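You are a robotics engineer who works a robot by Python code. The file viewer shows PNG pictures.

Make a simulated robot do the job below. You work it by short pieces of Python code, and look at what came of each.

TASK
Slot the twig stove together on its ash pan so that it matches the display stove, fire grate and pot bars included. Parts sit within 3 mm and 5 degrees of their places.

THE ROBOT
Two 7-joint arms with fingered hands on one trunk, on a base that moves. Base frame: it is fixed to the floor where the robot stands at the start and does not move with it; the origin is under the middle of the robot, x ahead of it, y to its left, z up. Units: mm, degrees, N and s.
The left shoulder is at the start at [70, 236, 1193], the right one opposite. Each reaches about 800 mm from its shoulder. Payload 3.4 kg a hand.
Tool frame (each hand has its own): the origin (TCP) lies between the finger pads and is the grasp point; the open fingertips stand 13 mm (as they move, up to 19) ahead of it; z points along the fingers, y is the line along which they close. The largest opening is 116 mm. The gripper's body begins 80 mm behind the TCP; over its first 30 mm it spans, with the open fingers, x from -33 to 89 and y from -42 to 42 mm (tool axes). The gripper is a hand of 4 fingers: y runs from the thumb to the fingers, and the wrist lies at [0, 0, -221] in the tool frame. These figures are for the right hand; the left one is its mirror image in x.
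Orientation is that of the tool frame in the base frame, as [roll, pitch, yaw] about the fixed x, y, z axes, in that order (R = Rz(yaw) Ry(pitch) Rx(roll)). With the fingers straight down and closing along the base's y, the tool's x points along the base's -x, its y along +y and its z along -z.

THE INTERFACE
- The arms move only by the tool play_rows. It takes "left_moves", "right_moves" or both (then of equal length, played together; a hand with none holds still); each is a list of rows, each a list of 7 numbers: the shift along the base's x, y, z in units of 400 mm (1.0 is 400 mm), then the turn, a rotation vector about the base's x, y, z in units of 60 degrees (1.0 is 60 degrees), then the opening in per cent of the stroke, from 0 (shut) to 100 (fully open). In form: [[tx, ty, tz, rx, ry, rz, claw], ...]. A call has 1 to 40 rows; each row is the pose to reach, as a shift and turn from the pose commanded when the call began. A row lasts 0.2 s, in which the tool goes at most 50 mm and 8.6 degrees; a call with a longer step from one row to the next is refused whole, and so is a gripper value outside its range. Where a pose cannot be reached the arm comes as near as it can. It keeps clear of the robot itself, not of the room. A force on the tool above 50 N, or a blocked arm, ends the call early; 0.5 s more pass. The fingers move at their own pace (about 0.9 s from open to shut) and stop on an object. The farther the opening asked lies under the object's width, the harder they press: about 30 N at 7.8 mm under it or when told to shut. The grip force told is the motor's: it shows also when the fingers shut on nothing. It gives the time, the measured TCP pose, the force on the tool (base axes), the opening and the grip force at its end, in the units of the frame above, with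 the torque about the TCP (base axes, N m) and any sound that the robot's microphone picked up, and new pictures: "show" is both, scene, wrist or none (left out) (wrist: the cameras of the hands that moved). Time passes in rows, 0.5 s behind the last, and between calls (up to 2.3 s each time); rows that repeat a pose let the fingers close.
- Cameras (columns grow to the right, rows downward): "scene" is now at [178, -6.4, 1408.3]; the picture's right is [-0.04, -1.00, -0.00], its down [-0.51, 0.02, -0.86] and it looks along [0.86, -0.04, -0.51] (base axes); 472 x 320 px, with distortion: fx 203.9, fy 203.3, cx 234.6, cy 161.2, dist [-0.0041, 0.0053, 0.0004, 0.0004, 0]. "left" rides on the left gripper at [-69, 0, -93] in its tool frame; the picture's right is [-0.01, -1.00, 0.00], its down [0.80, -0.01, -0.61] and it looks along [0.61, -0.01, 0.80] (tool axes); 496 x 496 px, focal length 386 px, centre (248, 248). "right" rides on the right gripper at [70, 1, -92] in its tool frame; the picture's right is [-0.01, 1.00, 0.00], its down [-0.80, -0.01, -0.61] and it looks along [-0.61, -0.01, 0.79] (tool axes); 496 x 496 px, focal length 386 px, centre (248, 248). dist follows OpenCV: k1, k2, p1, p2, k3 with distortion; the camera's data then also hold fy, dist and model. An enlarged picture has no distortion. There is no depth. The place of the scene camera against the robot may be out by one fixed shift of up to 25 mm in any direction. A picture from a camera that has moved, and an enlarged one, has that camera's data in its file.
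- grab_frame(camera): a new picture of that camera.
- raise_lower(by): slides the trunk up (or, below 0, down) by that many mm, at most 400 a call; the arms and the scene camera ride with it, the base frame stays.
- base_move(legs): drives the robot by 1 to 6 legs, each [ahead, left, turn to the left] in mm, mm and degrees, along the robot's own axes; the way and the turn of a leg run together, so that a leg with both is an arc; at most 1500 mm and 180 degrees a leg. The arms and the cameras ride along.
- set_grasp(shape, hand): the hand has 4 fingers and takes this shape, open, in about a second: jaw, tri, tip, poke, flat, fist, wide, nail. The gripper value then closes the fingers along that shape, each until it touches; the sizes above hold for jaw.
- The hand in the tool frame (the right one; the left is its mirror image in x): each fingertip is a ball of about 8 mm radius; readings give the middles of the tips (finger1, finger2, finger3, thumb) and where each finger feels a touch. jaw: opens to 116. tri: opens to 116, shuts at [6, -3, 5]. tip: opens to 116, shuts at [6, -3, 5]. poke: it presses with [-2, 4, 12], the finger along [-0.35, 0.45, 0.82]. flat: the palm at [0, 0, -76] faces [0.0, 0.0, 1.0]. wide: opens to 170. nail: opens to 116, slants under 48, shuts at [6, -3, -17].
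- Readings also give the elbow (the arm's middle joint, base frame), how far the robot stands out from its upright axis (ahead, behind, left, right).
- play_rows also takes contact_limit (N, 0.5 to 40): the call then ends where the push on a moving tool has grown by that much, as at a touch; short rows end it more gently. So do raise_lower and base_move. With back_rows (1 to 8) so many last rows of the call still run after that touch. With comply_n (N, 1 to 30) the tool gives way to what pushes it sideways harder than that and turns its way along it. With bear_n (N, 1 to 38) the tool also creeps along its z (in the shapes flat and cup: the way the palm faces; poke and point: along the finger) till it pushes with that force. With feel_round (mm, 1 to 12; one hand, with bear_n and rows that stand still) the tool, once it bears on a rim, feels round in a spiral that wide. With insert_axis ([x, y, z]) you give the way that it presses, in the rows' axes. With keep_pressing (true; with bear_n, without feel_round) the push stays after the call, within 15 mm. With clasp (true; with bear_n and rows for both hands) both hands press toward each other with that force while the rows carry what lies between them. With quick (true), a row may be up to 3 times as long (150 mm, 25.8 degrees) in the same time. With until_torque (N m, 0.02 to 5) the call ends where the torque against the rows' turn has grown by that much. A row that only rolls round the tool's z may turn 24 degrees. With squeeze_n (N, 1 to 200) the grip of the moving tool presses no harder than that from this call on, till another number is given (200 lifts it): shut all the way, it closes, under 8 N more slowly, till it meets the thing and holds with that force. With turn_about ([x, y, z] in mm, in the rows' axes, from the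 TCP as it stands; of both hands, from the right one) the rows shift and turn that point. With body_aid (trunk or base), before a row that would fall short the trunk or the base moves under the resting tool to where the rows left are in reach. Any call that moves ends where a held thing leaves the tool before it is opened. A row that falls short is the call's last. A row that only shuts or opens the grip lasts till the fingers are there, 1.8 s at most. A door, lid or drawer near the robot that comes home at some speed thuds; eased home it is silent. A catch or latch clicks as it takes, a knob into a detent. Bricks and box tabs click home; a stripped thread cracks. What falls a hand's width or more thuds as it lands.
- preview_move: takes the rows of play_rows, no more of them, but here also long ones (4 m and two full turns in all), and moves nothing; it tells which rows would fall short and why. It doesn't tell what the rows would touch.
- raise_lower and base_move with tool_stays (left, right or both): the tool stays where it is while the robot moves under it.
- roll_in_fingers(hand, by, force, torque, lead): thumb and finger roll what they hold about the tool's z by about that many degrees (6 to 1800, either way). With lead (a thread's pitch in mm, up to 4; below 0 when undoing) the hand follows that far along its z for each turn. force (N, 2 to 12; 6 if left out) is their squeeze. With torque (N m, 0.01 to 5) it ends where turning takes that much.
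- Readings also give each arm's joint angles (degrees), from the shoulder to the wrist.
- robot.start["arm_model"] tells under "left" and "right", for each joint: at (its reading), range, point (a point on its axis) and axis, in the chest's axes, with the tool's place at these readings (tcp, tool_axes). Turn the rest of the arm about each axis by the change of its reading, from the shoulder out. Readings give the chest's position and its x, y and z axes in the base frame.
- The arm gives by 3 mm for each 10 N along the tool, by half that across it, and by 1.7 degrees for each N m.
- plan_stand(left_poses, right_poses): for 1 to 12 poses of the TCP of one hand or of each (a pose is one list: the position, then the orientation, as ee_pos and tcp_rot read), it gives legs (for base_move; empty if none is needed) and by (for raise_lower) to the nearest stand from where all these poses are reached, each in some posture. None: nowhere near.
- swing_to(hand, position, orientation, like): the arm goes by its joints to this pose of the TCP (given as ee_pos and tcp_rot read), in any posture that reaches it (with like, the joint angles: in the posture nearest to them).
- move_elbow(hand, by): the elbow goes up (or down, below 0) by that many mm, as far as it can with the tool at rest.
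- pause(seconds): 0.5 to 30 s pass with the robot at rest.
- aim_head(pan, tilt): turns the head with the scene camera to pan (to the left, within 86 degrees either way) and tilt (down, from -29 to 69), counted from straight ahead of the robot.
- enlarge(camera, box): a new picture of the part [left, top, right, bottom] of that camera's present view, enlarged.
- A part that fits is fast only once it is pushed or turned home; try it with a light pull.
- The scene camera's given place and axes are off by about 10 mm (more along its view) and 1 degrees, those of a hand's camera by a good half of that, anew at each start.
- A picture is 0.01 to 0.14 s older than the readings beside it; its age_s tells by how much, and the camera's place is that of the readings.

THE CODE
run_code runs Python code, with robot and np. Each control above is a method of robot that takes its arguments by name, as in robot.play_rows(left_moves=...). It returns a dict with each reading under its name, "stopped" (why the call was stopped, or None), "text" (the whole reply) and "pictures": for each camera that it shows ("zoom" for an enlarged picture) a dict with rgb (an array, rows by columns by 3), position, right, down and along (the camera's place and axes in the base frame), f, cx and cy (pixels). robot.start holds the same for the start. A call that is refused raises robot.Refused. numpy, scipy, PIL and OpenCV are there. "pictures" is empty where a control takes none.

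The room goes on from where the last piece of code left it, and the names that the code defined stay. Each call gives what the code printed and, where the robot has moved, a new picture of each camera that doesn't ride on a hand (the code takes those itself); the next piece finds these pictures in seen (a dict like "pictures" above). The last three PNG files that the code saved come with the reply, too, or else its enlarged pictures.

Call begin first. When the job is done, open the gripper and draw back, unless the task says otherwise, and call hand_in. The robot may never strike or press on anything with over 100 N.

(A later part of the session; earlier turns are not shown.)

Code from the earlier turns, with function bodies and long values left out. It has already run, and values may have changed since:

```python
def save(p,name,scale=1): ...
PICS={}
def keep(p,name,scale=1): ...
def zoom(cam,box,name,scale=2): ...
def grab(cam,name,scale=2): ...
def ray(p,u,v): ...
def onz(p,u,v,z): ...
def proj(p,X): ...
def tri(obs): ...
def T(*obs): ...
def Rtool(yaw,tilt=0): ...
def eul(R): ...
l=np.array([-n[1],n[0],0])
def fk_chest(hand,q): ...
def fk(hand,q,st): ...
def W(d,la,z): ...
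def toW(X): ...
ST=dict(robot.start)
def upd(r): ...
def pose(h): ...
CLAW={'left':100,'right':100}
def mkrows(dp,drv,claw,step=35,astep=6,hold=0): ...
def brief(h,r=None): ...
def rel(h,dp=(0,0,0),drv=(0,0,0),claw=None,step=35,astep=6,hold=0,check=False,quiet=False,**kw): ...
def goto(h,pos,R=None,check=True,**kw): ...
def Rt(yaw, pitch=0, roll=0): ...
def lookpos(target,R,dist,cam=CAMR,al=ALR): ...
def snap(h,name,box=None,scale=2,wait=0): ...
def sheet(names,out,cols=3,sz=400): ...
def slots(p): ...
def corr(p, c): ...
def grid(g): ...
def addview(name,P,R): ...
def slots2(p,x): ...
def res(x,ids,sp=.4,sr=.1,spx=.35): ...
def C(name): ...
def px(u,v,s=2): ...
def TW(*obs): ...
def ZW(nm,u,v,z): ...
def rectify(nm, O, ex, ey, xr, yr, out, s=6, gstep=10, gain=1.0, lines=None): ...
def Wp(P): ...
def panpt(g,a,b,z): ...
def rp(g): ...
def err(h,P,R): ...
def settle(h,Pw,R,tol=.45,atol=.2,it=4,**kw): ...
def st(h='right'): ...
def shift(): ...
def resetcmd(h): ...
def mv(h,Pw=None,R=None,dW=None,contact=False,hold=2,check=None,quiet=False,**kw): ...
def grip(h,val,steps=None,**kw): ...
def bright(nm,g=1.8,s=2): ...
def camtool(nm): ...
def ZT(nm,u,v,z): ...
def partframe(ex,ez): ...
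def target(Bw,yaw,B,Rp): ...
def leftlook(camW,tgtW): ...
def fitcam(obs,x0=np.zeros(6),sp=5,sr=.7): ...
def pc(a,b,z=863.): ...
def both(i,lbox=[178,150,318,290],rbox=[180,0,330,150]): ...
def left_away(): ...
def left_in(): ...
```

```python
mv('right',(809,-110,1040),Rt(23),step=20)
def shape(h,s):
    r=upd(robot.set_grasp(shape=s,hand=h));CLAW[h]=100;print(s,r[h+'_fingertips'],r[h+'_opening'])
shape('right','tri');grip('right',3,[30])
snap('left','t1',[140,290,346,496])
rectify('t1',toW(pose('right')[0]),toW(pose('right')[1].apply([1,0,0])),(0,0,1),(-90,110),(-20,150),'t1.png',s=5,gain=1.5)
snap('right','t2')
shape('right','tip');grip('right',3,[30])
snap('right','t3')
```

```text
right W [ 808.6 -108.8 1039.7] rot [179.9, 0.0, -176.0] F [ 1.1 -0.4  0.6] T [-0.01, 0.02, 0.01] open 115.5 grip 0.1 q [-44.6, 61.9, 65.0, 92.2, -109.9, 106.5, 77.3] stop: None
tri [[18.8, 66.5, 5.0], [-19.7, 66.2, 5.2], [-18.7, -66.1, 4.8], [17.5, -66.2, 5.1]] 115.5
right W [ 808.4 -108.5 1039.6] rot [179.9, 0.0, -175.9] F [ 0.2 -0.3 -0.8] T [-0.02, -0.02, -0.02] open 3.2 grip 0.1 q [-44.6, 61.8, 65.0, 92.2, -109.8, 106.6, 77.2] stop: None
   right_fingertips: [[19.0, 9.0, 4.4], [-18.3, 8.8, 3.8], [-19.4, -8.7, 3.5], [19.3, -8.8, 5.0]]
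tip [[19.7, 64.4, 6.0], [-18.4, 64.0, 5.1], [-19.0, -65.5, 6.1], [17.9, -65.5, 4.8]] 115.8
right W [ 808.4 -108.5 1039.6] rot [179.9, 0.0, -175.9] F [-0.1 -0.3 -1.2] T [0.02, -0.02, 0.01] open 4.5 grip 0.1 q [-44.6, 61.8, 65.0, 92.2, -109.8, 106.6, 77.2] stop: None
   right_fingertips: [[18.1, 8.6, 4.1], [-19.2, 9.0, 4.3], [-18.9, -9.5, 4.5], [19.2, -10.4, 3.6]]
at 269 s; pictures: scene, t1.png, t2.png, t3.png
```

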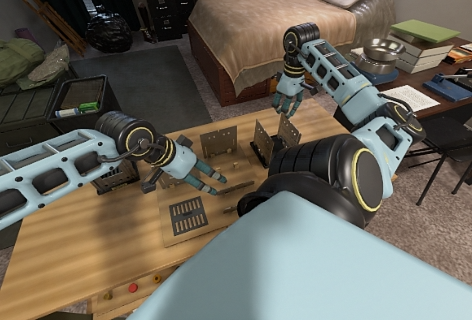

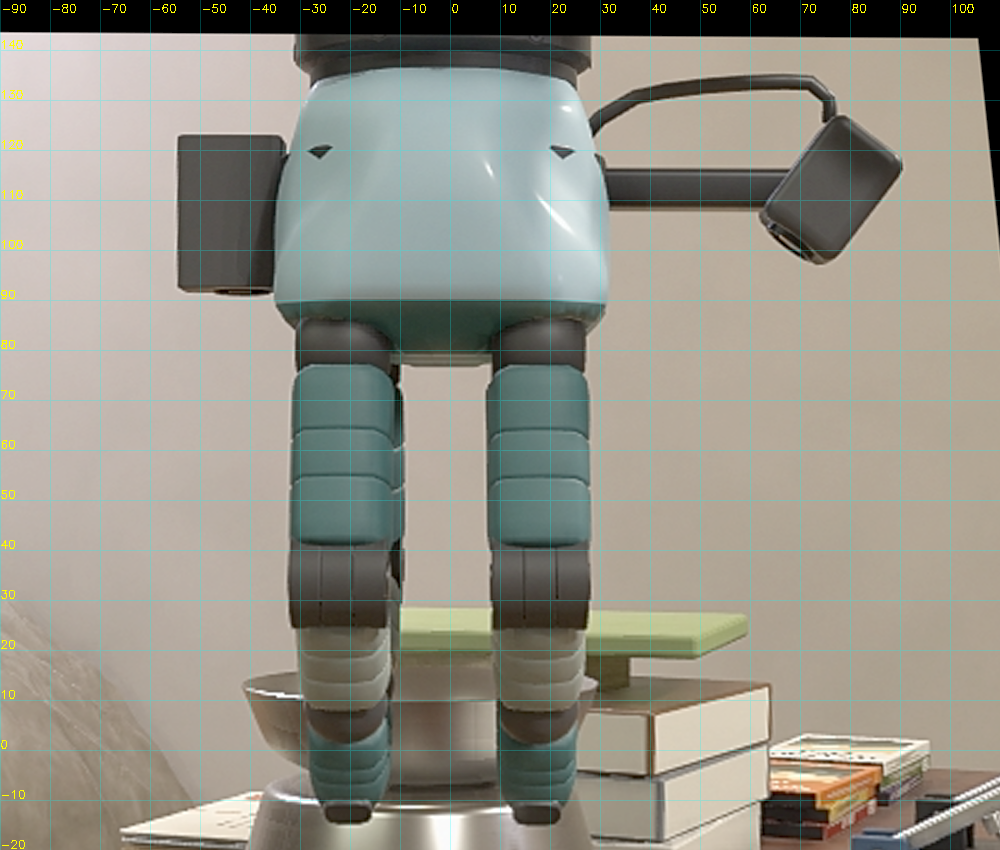

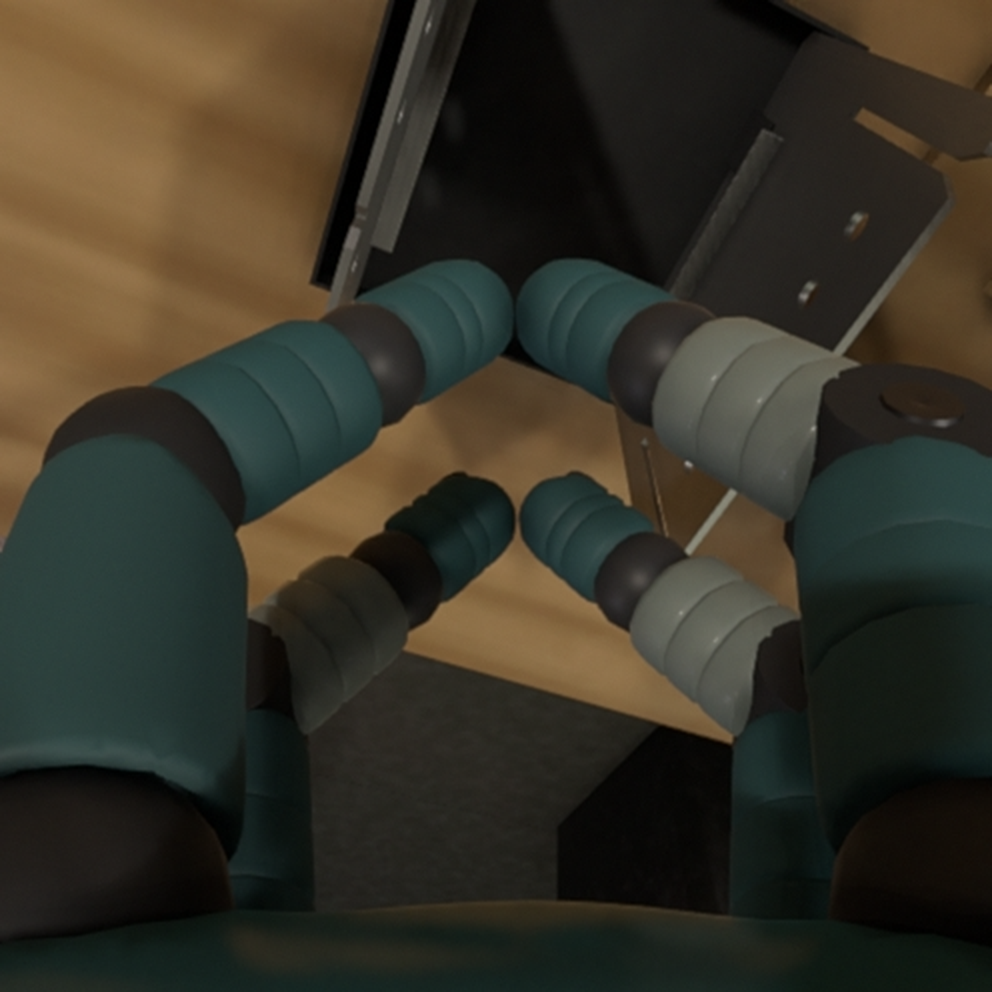

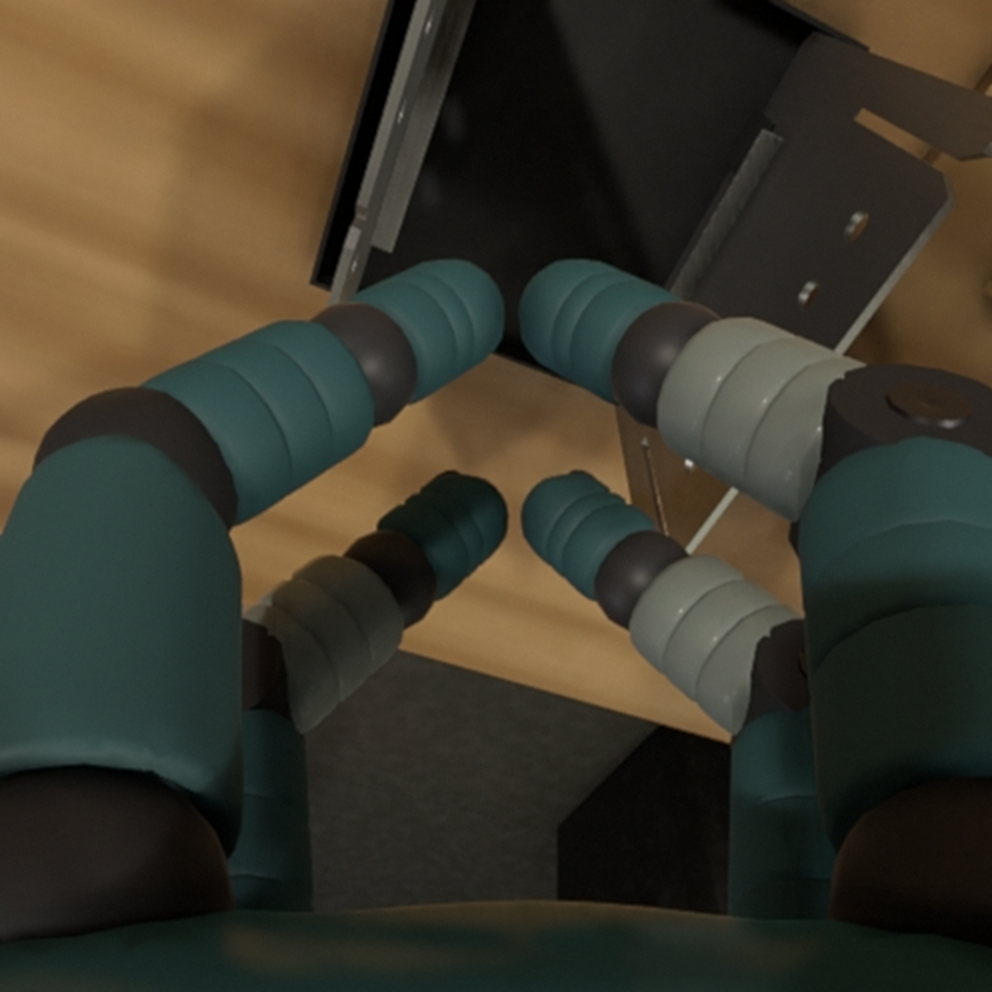

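```python
shape('right','jaw')
left_away()
def at(Pw,R,pt): return toW(Wp(Pw)-R.apply(pt))
PIN=np.array([-19,0,5.])
RG=Rt(89.3,7)
mv('right',(720,60,1070),Rt(89.3),claw=30,quiet=True)
mv('right',(660,270,1050),Rt(89.3),quiet=True)
r=mv('right',at((656.5,292.5,915),RG,PIN),RG,step=20)
snap('right','g1',wait=.5)
rectify('g1',(656.8,292.2,861.6),(0,-1,0),(1,0,0),(-65,65),(-65,65),'b.png',gain=1.8,s=7)
```

```text
jaw [[19.7, 64.4, 5.7], [-18.9, 64.4, 6.3], [-18.9, -64.1, 5.6], [17.6, -64.9, 5.3]] 115.1
left W [ 540.6  562.1 1199.7] rot [-179.9, -29.8, -85.6] F [-0.1  0.7  0.3] T [0.0, -0.04, -0.01] open 115.9 grip 0.0 q [107.5, 47.9, -88.9, 105.9, -55.1, 77.6, 48.0] stop: None
right W [657.2 273.  922.1] rot [179.9, -6.9, -109.6] F [-0.4 -0.9  0.7] T [0.03, 0.02, -0.02] open 35.0 grip 0.1 q [-61.6, 134.7, 32.6, 124.3, -90.7, 56.2, 103.7] stop: None
at 283 s; pictures: scene, g1.png, b.png
```

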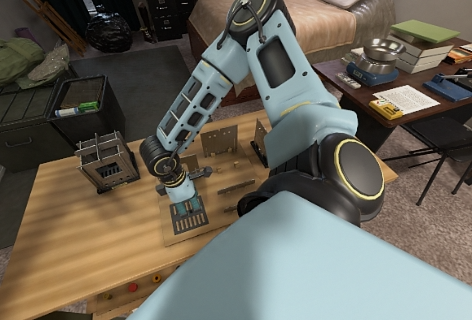

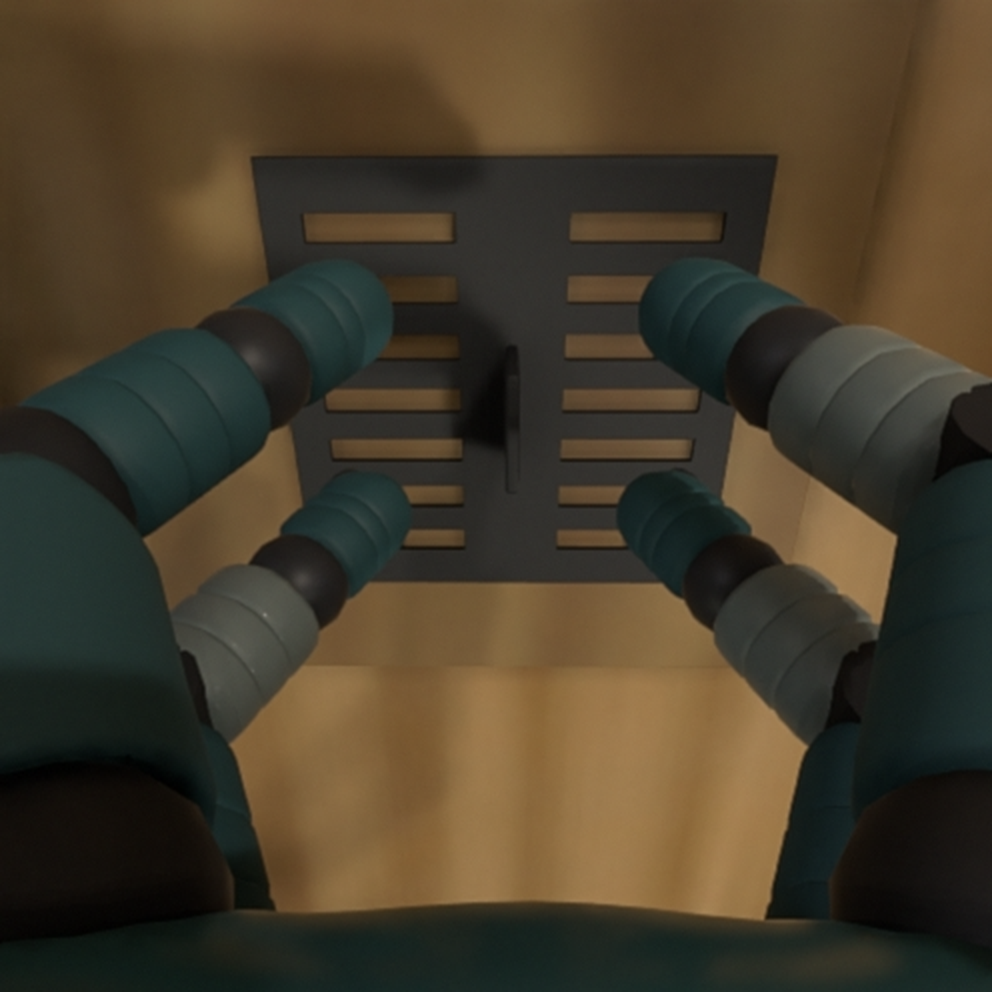

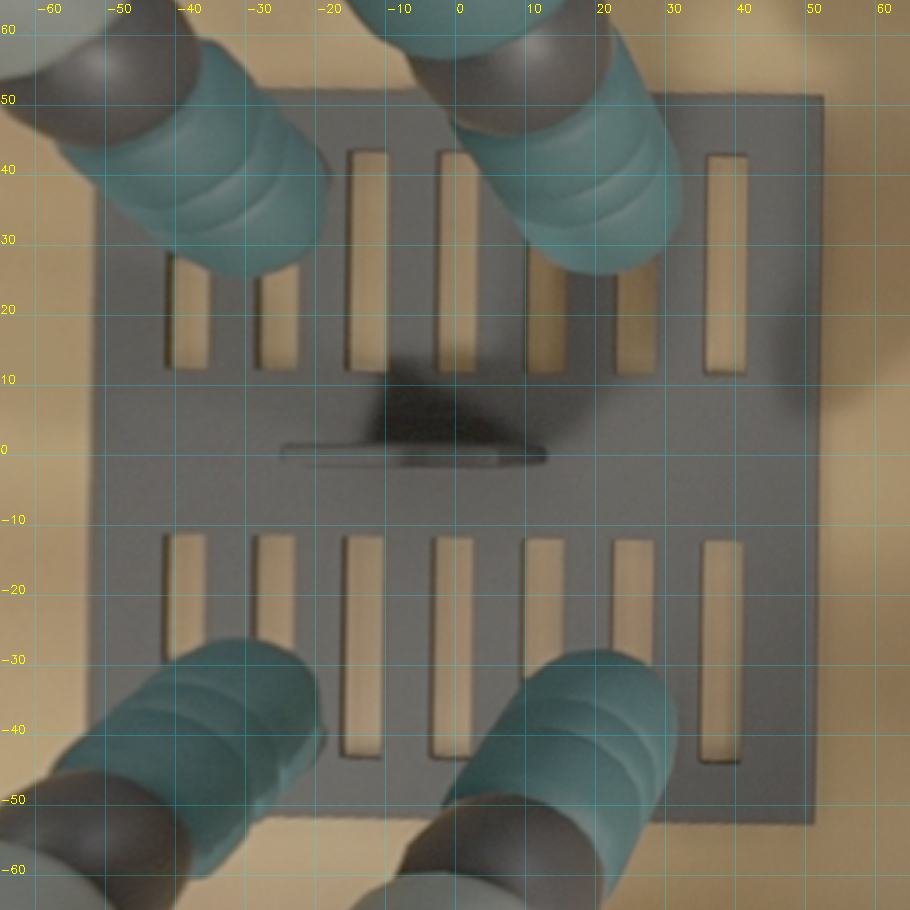

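```python
r=mv('right',at((656.6,292.5,890),RG,PIN),RG,step=10,claw=16)
r=mv('right',at((656.6,292.5,876),RG,PIN),RG,step=3,contact_limit=3)
if not r['stopped']: r=mv('right',at((656.6,292.5,866),RG,PIN),RG,step=1,contact_limit=2.5,contact=True)
p,Rm=pose('right');print(toW(p+Rm.apply(PIN)),r['right_fingertips'],r.get('right_touch'))
snap('right','g1')
```

```text
right W [656.8 274.2 897. ] rot [179.9, -7.0, -109.8] F [-0.4  0.4 -0.5] T [-0.01, 0.04, -0.03] open 18.1 grip 0.0 q [-66.1, 137.0, 32.0, 121.5, -93.5, 53.0, 105.3] stop: None
right W [656.9 273.3 882.7] rot [179.9, -7.0, -109.8] F [ 1.   0.  -0.3] T [-0.03, -0.02, 0.01] open 17.6 grip 0.0 q [-66.1, 141.3, 28.5, 120.1, -93.0, 48.0, 106.7] stop: None
right W [658.5 273.5 877.3] rot [179.9, -7.1, -109.6] F [0.4 0.6 0.9] T [0.01, -0.01, 0.01] open 17.6 grip 0.1 q [-66.1, 143.6, 26.8, 119.1, -92.3, 45.5, 107.0] stop: stopped in row 9 (right hand): the force on the tool changed by as much as was asked; the commanded pose now lies on the row's line, as far along as the tool got
[658.7 291.7 870. ] [[19.1, 17.1, 5.1], [-18.7, 16.9, 5.6], [-19.0, -16.5, 5.8], [18.1, -17.1, 5.8]] [None, [-22.1, 19.3, 14.5], [-23.3, -19.4, 14.2], None]
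at 288 s; pictures: scene, g1.png
```

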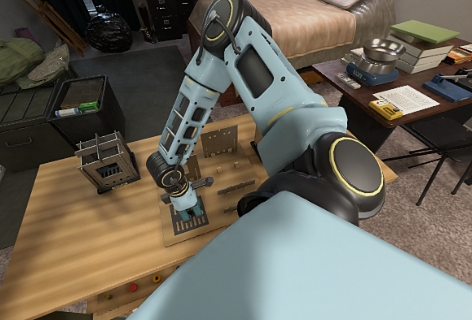

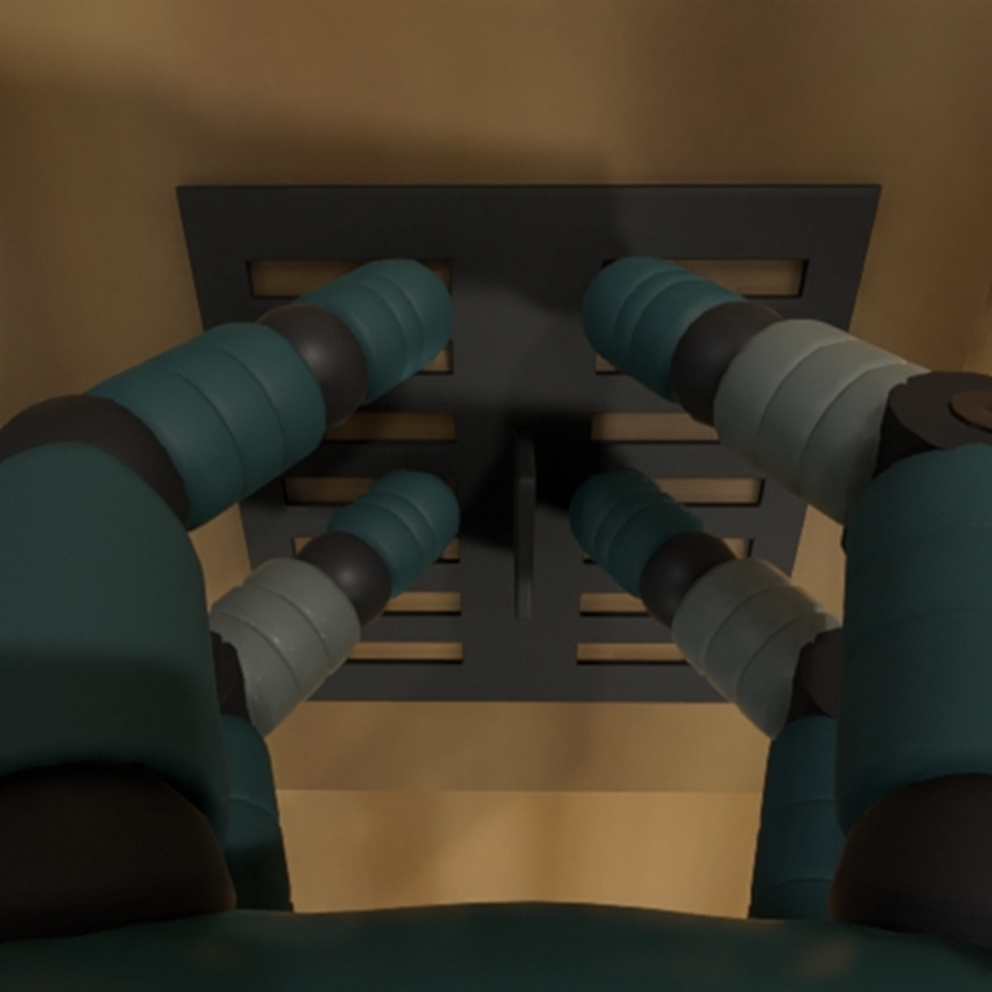

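```python
r=rel('right',W(-1.3,0.5,1.2),hold=3)
r=grip('right',0,[10,6,3]);resetcmd('right')
snap('right','g4')
mv('right',dW=(0,0,6),step=2,contact=True)
mv('right',dW=(0,0,14),step=4)
snap('right','g5');print(ST['right_fingertips'],ST.get('right_touch'))
```

```text
right W [655.8 274.  880.3] rot [179.9, -7.1, -109.6] F [ 0.3 -0.3 -0.5] T [0.02, -0.0, 0.0] open 17.6 grip 0.0 q [-65.7, 143.6, 26.7, 119.7, -92.4, 45.7, 107.4] stop: None
right W [656.  274.  879.9] rot [179.9, -7.1, -109.6] F [ 0.3 -1.1 -1.4] T [-0.01, -0.03, -0.01] open 8.4 grip 30.2 q [-65.8, 143.6, 26.7, 119.6, -92.4, 45.7, 107.5] stop: None
   right_fingertips: [[19.7, 3.4, 1.2], [-18.5, 5.5, 1.4], [-19.6, -6.3, 2.1], [18.8, -7.2, 0.6]]
   right_touch: [-, [-19.1, 1.7, 1.7], [-19.7, -1.0, 2.5], -]
right W [656.2 273.  885.8] rot [179.9, -7.0, -109.7] F [ 0.5 -0.6 -1.8] T [-0.03, -0.0, 0.01] open 8.4 grip 30.0 q [-66.0, 141.5, 28.5, 120.1, -92.8, 48.0, 106.8] stop: None
right W [655.7 274.2 898.9] rot [179.9, -7.0, -109.6] F [-0.5  0.6 -1.5] T [-0.01, 0.07, 0.02] open 8.4 grip 30.3 q [-63.4, 140.7, 28.7, 121.7, -91.0, 49.5, 105.9] stop: None
[[19.7, 3.4, 1.2], [-18.5, 5.5, 1.4], [-19.6, -6.3, 2.1], [18.8, -7.2, 0.6]] [None, [-18.6, 2.0, 1.1], [-18.3, -1.3, 1.5], None]
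at 305 s; pictures: scene, g4.png, g5.png
```

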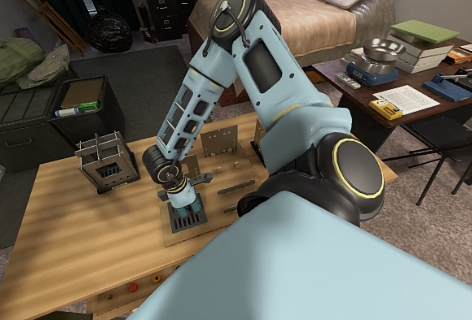

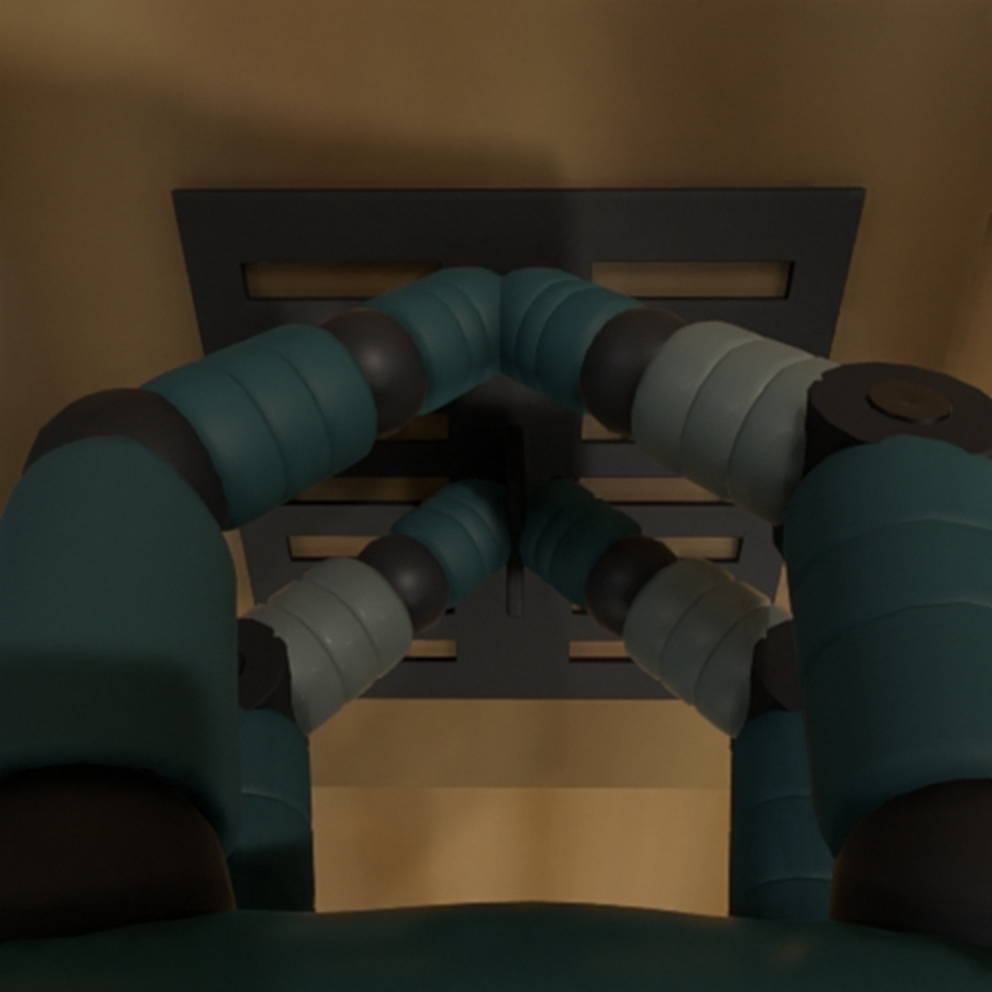

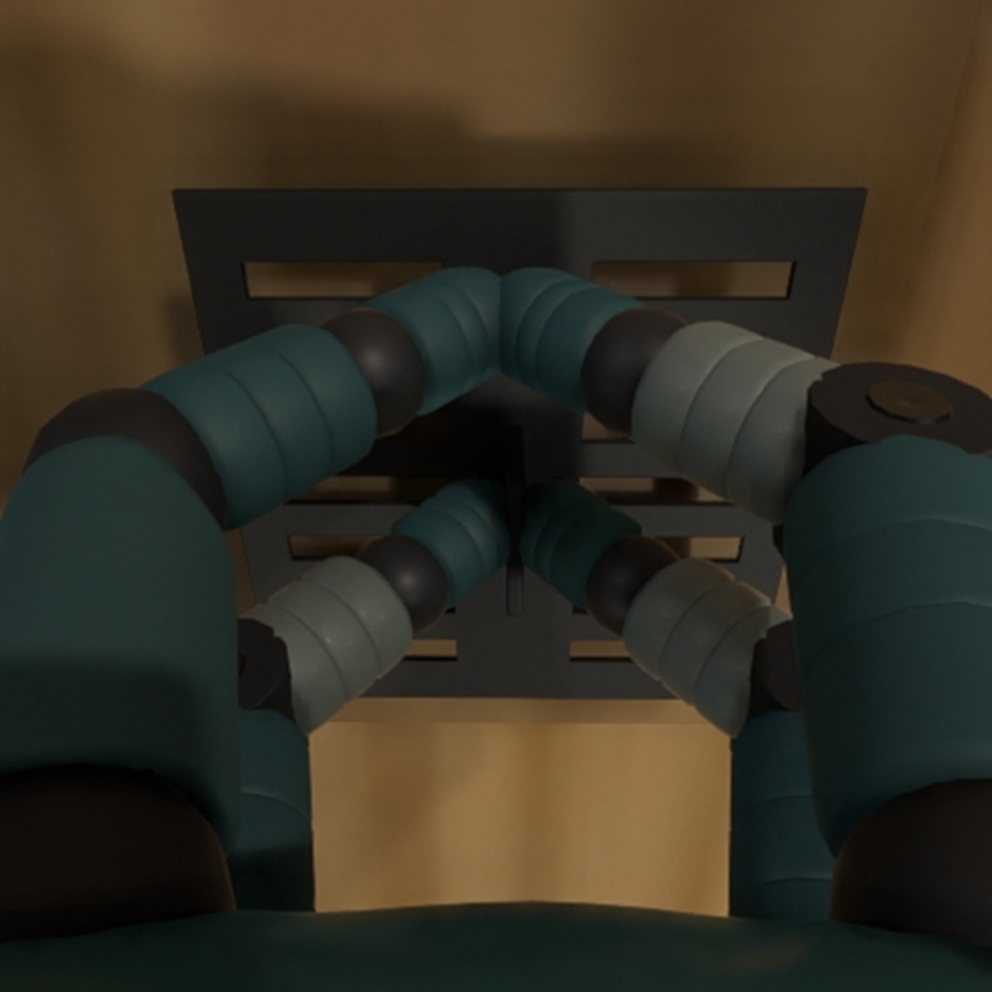

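```python
for z in (860.7,861.5):
    a,b,c,d=ZW('g4',173,190,z),ZW('g4',865,189,z),ZW('g4',365,699,z),ZW('g4',660,698,z)
    print(a,b,c,d,np.linalg.norm(a-b),(c[1]+d[1]-a[1]-b[1])/2,np.degrees(np.arctan2(a[1]-b[1],a[0]-b[0])))
z=861.0
a,b,c,d=ZW('g4',173,190,z),ZW('g4',865,189,z),ZW('g4',365,699,z),ZW('g4',660,698,z)
gyaw=np.degrees(np.arctan2(a[1]-b[1],a[0]-b[0]))
m=(a+b)/2;half=(c[1]+d[1]-a[1]-b[1])/4
gc=m+half*np.array([-np.sin(np.radians(gyaw)),np.cos(np.radians(gyaw)),0]);print(gc,gyaw)
tp,tR=PICS['g4']['tp'],PICS['g4']['tR']
GB=tR.inv().apply(Wp(gc)-tp);GRp=tR.inv()*Rt(90+gyaw);print(GB,GRp.as_rotvec(degrees=True))
def gt(Pw,tilt=0,yaw=90.2):
    R=Rt(yaw,tilt)*GRp.inv();return toW(Wp(Pw)-R.apply(GB)),R
mv('right',*gt((657,285,1030)),step=15)
mv('right',*gt((740,80,1030)),step=15)
mv('right',*gt((809,-89.5,1030)),step=15)
snap('right','i1',wait=.5)
```

```text
[707.8 239.8 860.7] [602.1 241.1 860.7] [688.9 346.  860.7] [623.7 346.3 860.7] 105.66087917418399 105.77807149362339 -0.712647914012302
[707.4 239.6 861.5] [602.5 240.9 861.5] [688.7 345.3 861.5] [623.9 345.5 861.5] 104.9874676826835 105.1039130969745 -0.7126479140122983
[655.6 293.1 861. ] -0.7126479140122819
[-21.3   0.6  16.4] [ 0.1 -7.1  0.1]
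right W [ 659.8  266.2 1048.3] rot [-180.0, -6.8, -108.8] F [-0.3  0.2 -2.1] T [-0.01, 0.02, 0.0] open 8.4 grip 29.9 q [-36.5, 128.3, 32.1, 130.7, -72.3, 69.8, 92.8] stop: None
right W [ 738.2   60.5 1049.1] rot [180.0, -7.2, -108.7] F [ 0.   0.2 -1.9] T [-0.01, -0.01, 0.02] open 8.3 grip 30.0 q [-44.1, 68.1, 53.0, 126.0, -103.7, 110.0, 51.1] stop: None
right W [ 809.7 -108.6 1049.2] rot [-179.9, -7.1, -108.6] F [-0.3 -0.  -0.6] T [-0.02, -0.01, 0.0] open 8.3 grip 30.0 q [-45.4, 63.5, 64.4, 96.1, -114.6, 108.5, 13.4] stop: None
at 320 s; pictures: scene, i1.png
```

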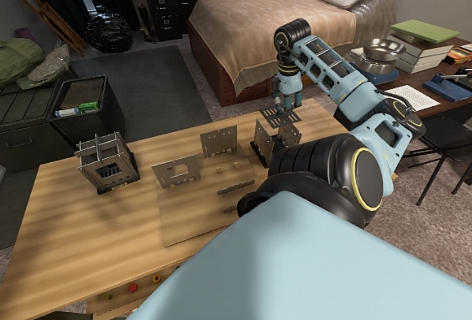

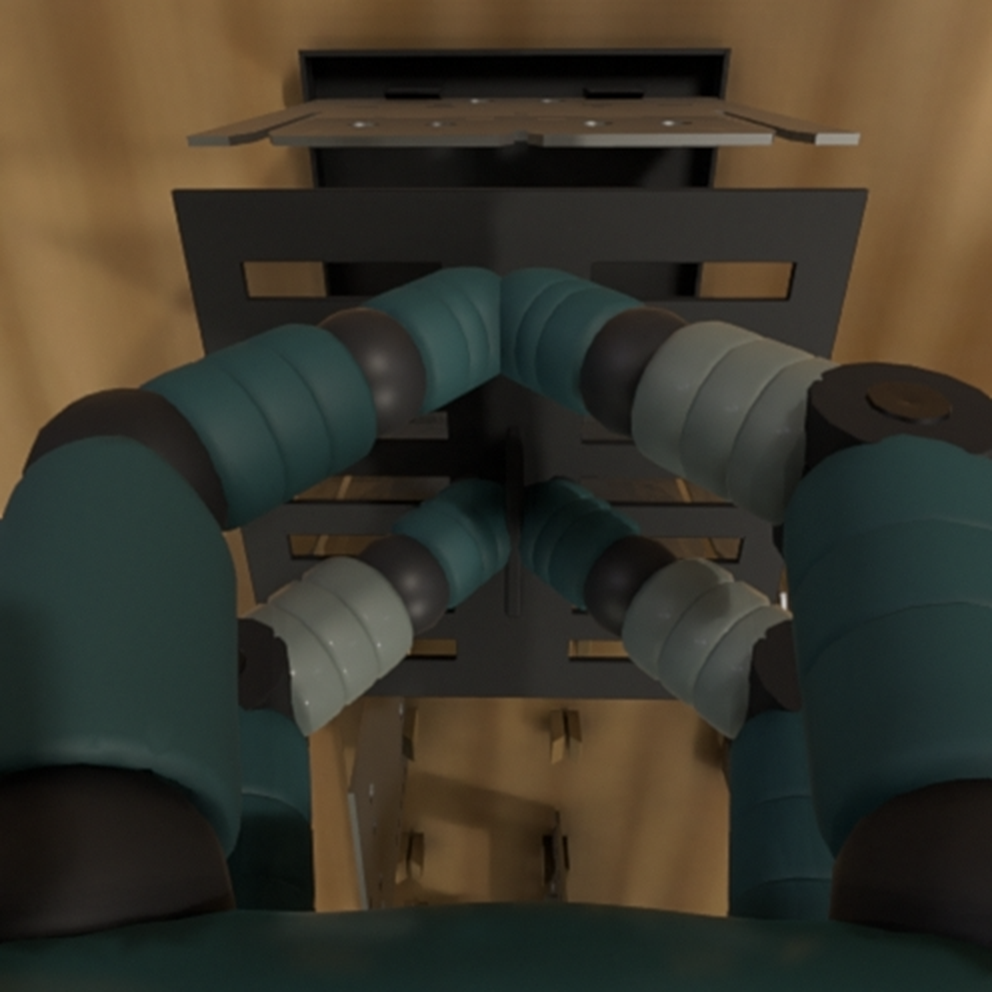

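```python
z=861.5
a,b,c,d=ZW('g4',173,190,z),ZW('g4',865,189,z),ZW('g4',365,699,z),ZW('g4',660,698,z)
m=(a+b)/2;gc=m+52.5*np.array([-np.sin(np.radians(gyaw)),np.cos(np.radians(gyaw)),0])
GB=tR.inv().apply(Wp(gc)-tp);print(GB)
print('R top',ZW('i1',188,141,983),ZW('i1',859,139,983),'pan',ZW('i1',299,50,863),ZW('i1',731,49,863))
mv('right',*gt((808.7,-90.5,1012),18),step=5,astep=3)
left_in()
snap('right','i1',wait=.5)
snap('left','v2',[150,200,370,420]);bright('v2',1.4)
```

```text
[-20.9   0.6  15.9]
R top [ 877.2 -143.5  983. ] [ 741.  -144.1  983. ] pan [ 880.3 -159.9  863. ] [ 738.9 -160.3  863. ]
right W [ 810.6 -102.4 1035.9] rot [180.0, -25.2, -108.8] F [ 0.4  0.3 -1.9] T [-0.03, 0.04, 0.01] open 8.3 grip 29.4 q [-50.5, 68.5, 56.6, 103.3, -125.2, 108.3, 24.3] stop: None
left W [ 660.7  223.5 1050.1] rot [179.8, -29.7, -85.2] F [0.2 0.2 0.3] T [0.03, 0.02, 0.0] open 115.9 grip 0.1 q [99.2, -16.8, -102.6, 75.9, -70.7, 48.3, 76.5] stop: None
at 332 s; pictures: scene, i1.png, v2.png
```

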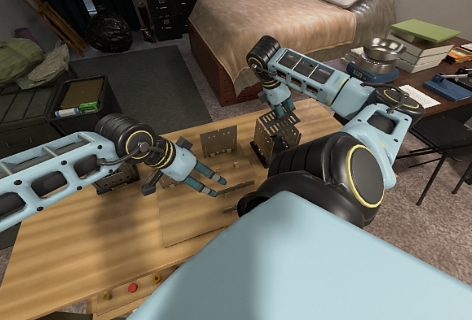

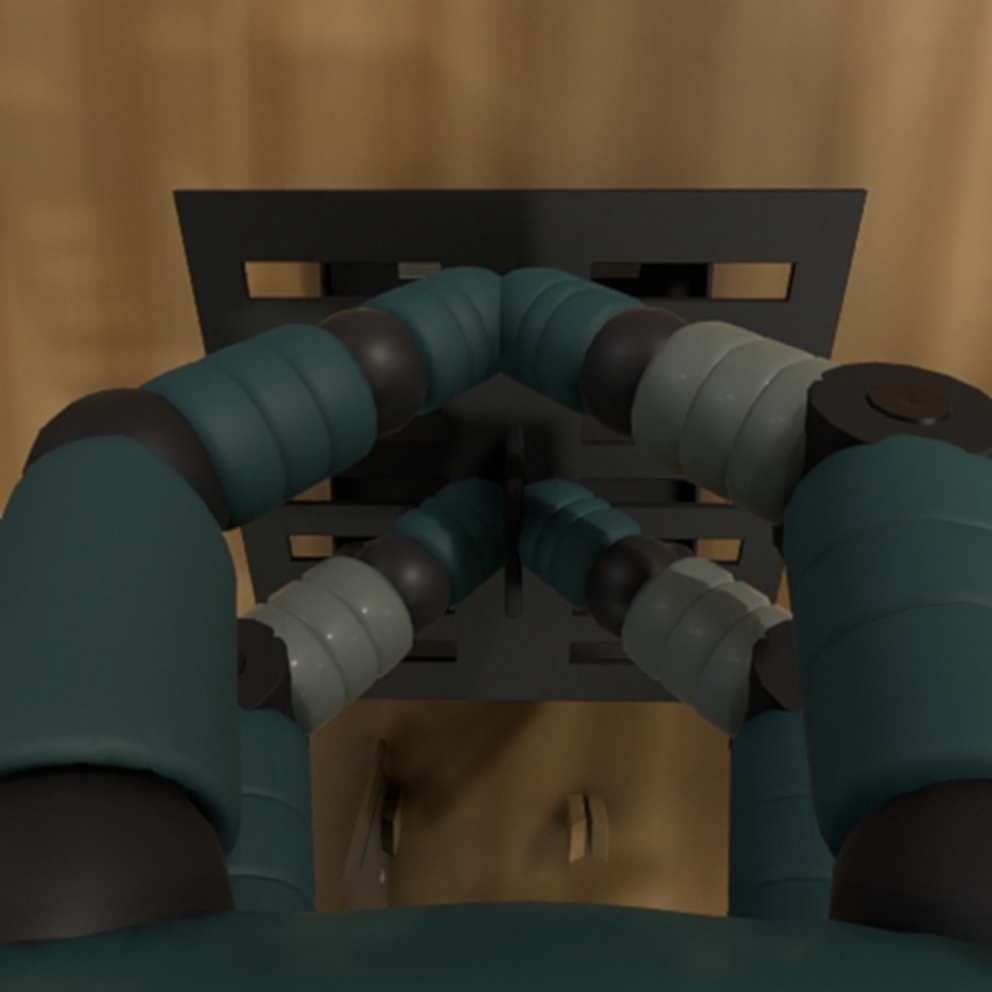

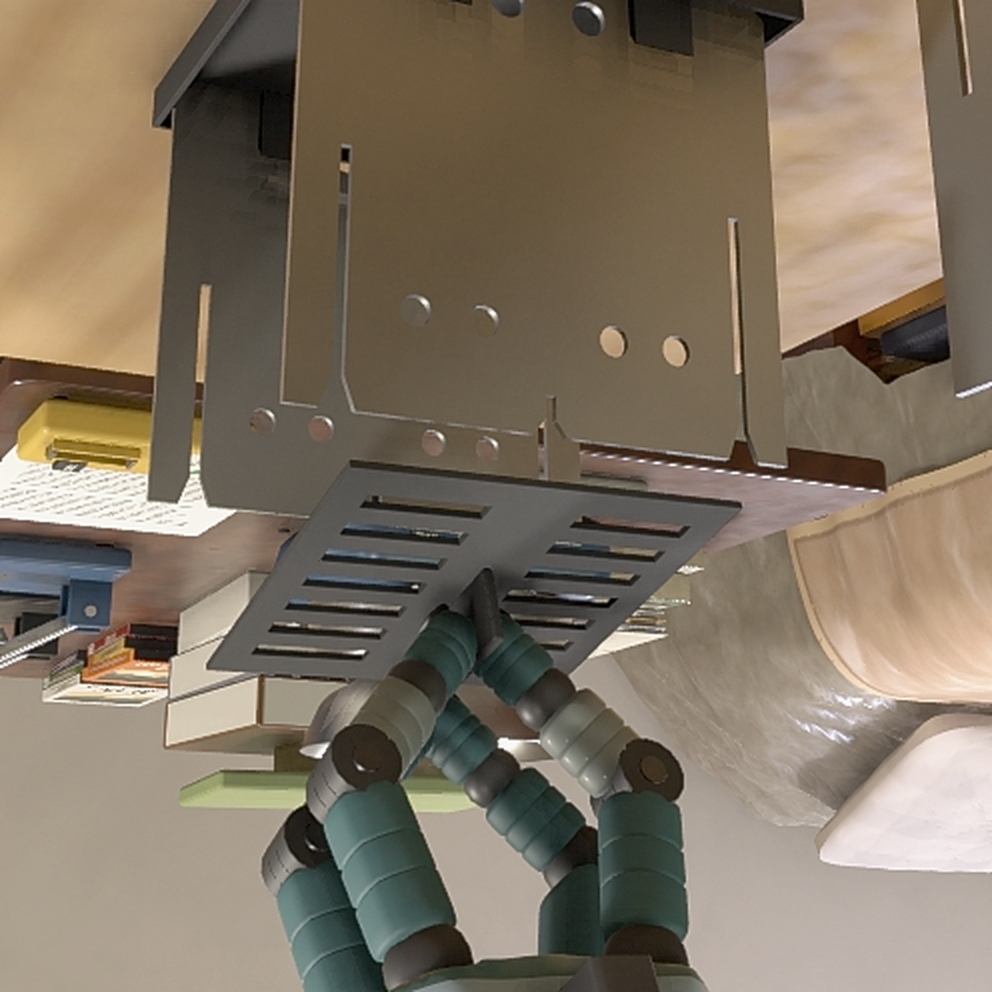

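```python
def gnow():
    p,Rm=pose('right');print('  grate at',toW(p+Rm.apply(GB)),np.round((Rt(90).inv()*Rm*GRp).as_rotvec(degrees=True),1))
for Pw,stp in (((808.7,-94.5,1008),4),((808.7,-94.5,992),3),((808.7,-89.3,988),2),((808.7,-89.3,962),2)):
    r=mv('right',*gt(Pw,18),step=stp,contact_limit=3);gnow()
    if r['stopped']: break
snap('right','i1')
snap('left','v2',[150,200,370,420]);bright('v2',1.4)
```

```text
right W [ 809.3 -106.2 1029.9] rot [-180.0, -25.0, -108.7] F [-0.8 -0.1 -1.1] T [-0.04, 0.01, -0.01] open 8.3 grip 29.7 q [-50.7, 68.0, 56.6, 103.2, -125.7, 107.9, 23.9] stop: None
  grate at [ 808.6  -94.  1006.6] [ 0.2 17.9 -0.2]
right W [ 808.9 -105.7 1016. ] rot [-180.0, -25.0, -108.8] F [-0.3 -0.  -1.8] T [-0.01, 0.04, 0.0] open 8.3 grip 29.8 q [-53.1, 68.1, 55.4, 103.0, -125.2, 104.7, 25.5] stop: None
  grate at [808.2 -93.5 992.7] [ 0.1 17.9 -0.1]
right W [ 808.7 -101.7 1011.4] rot [-180.0, -25.0, -108.7] F [-0.4  0.2 -1.9] T [-0.02, -0.01, 0.03] open 8.3 grip 30.2 q [-53.0, 68.5, 54.2, 103.3, -125.0, 104.1, 26.7] stop: None
  grate at [808.  -89.5 988.1] [ 0.2 17.9 -0.2]
right W [ 809.4 -102.4  984.7] rot [-180.0, -25.0, -108.8] F [ 0.  -1.  -2.3] T [-0.02, 0.0, -0.02] open 8.3 grip 29.7 q [-49.8, 67.6, 48.2, 102.1, -127.0, 101.3, 27.4] stop: None
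  grate at [808.8 -90.2 961.4] [ 0.1 17.9 -0.1]
at 344 s; pictures: scene, i1.png, v2.png
```

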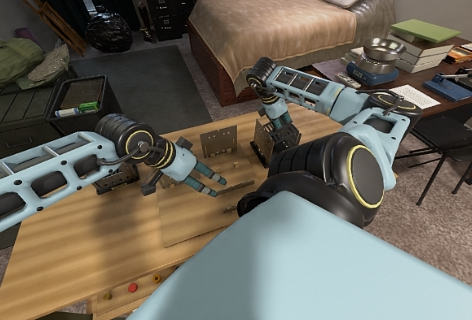

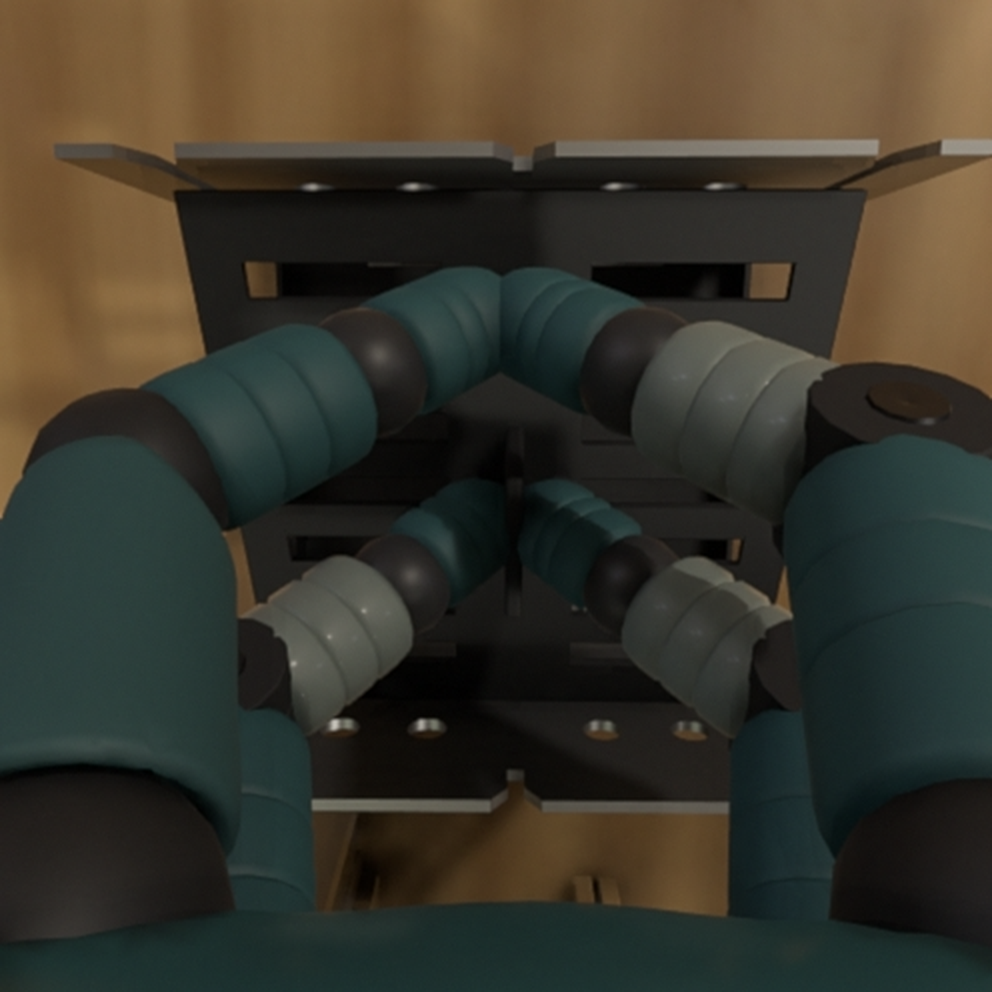

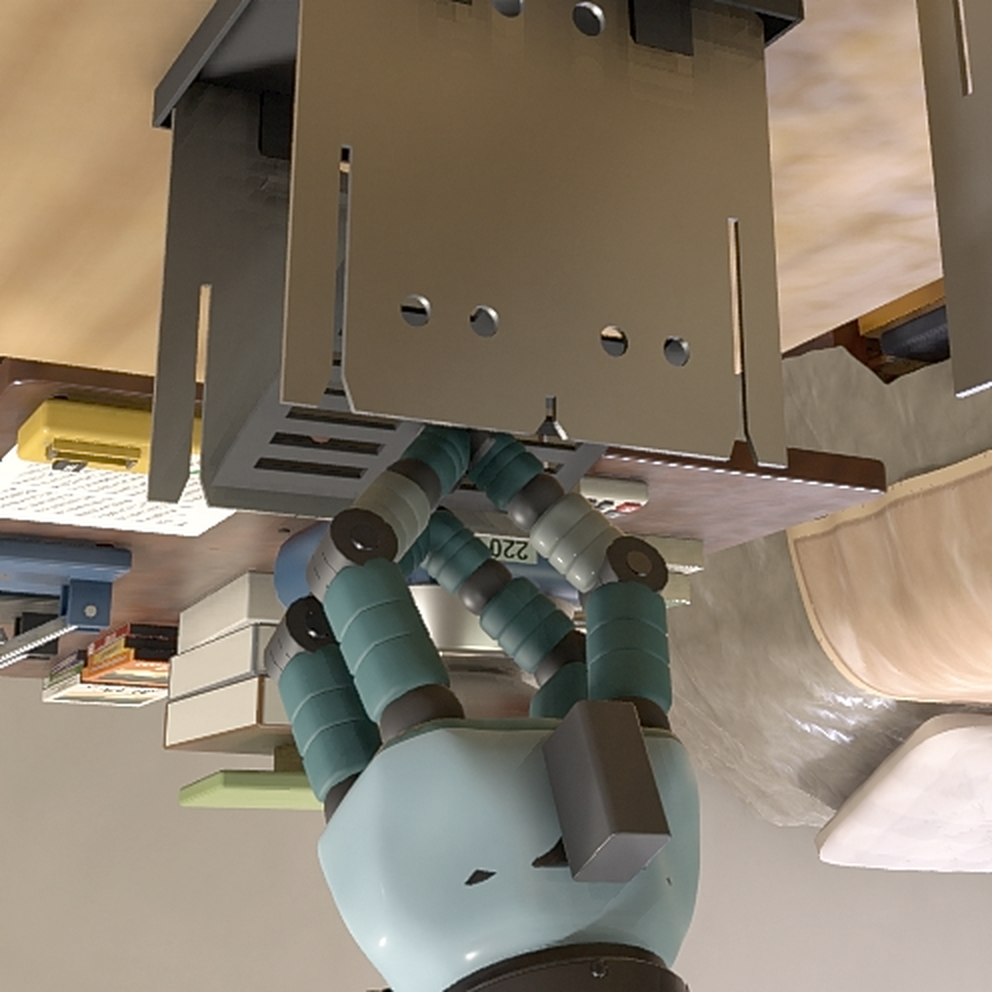

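```python
for Pw,tl in (((808.7,-89.5,938),13),((808.7,-89.5,912),7),((808.7,-89.5,896),2)):
    r=mv('right',*gt(Pw,tl),step=3,astep=1,contact_limit=3);gnow()
    if r['stopped']: break
snap('right','i1')
snap('left','v2',[140,150,370,380]);bright('v2',1.4)
zoom('scene',[240,100,310,170],'i2')
```

```text
right W [ 808.5 -103.9  959.5] rot [179.7, -20.2, -108.7] F [ 0.3  0.  -0.9] T [0.0, -0.01, 0.03] open 8.3 grip 30.5 q [-48.7, 65.7, 46.1, 99.0, -124.7, 96.3, 24.9] stop: None
  grate at [807.7 -89.8 937.3] [-0.1 13.1 -0.1]
right W [ 809.6 -106.3  931.9] rot [179.6, -14.3, -108.6] F [ 0.3 -0.6 -1.2] T [-0.02, 0.0, 0.01] open 8.3 grip 30.0 q [-47.1, 63.5, 44.0, 94.7, -121.5, 90.7, 21.0] stop: None
  grate at [808.8 -90.  911.3] [-0.3  7.2 -0.2]
right W [ 807.9 -107.5  914.9] rot [180.0, -9.3, -108.7] F [ 0.6 -0.1 -1. ] T [-0.01, -0.0, 0.01] open 8.3 grip 29.7 q [-45.9, 61.4, 43.1, 91.7, -118.8, 87.1, 17.3] stop: None
  grate at [807.2 -89.5 895.8] [ 0.1  2.2 -0.2]
at 356 s; pictures: scene, i1.png, v2.png, i2.png
```

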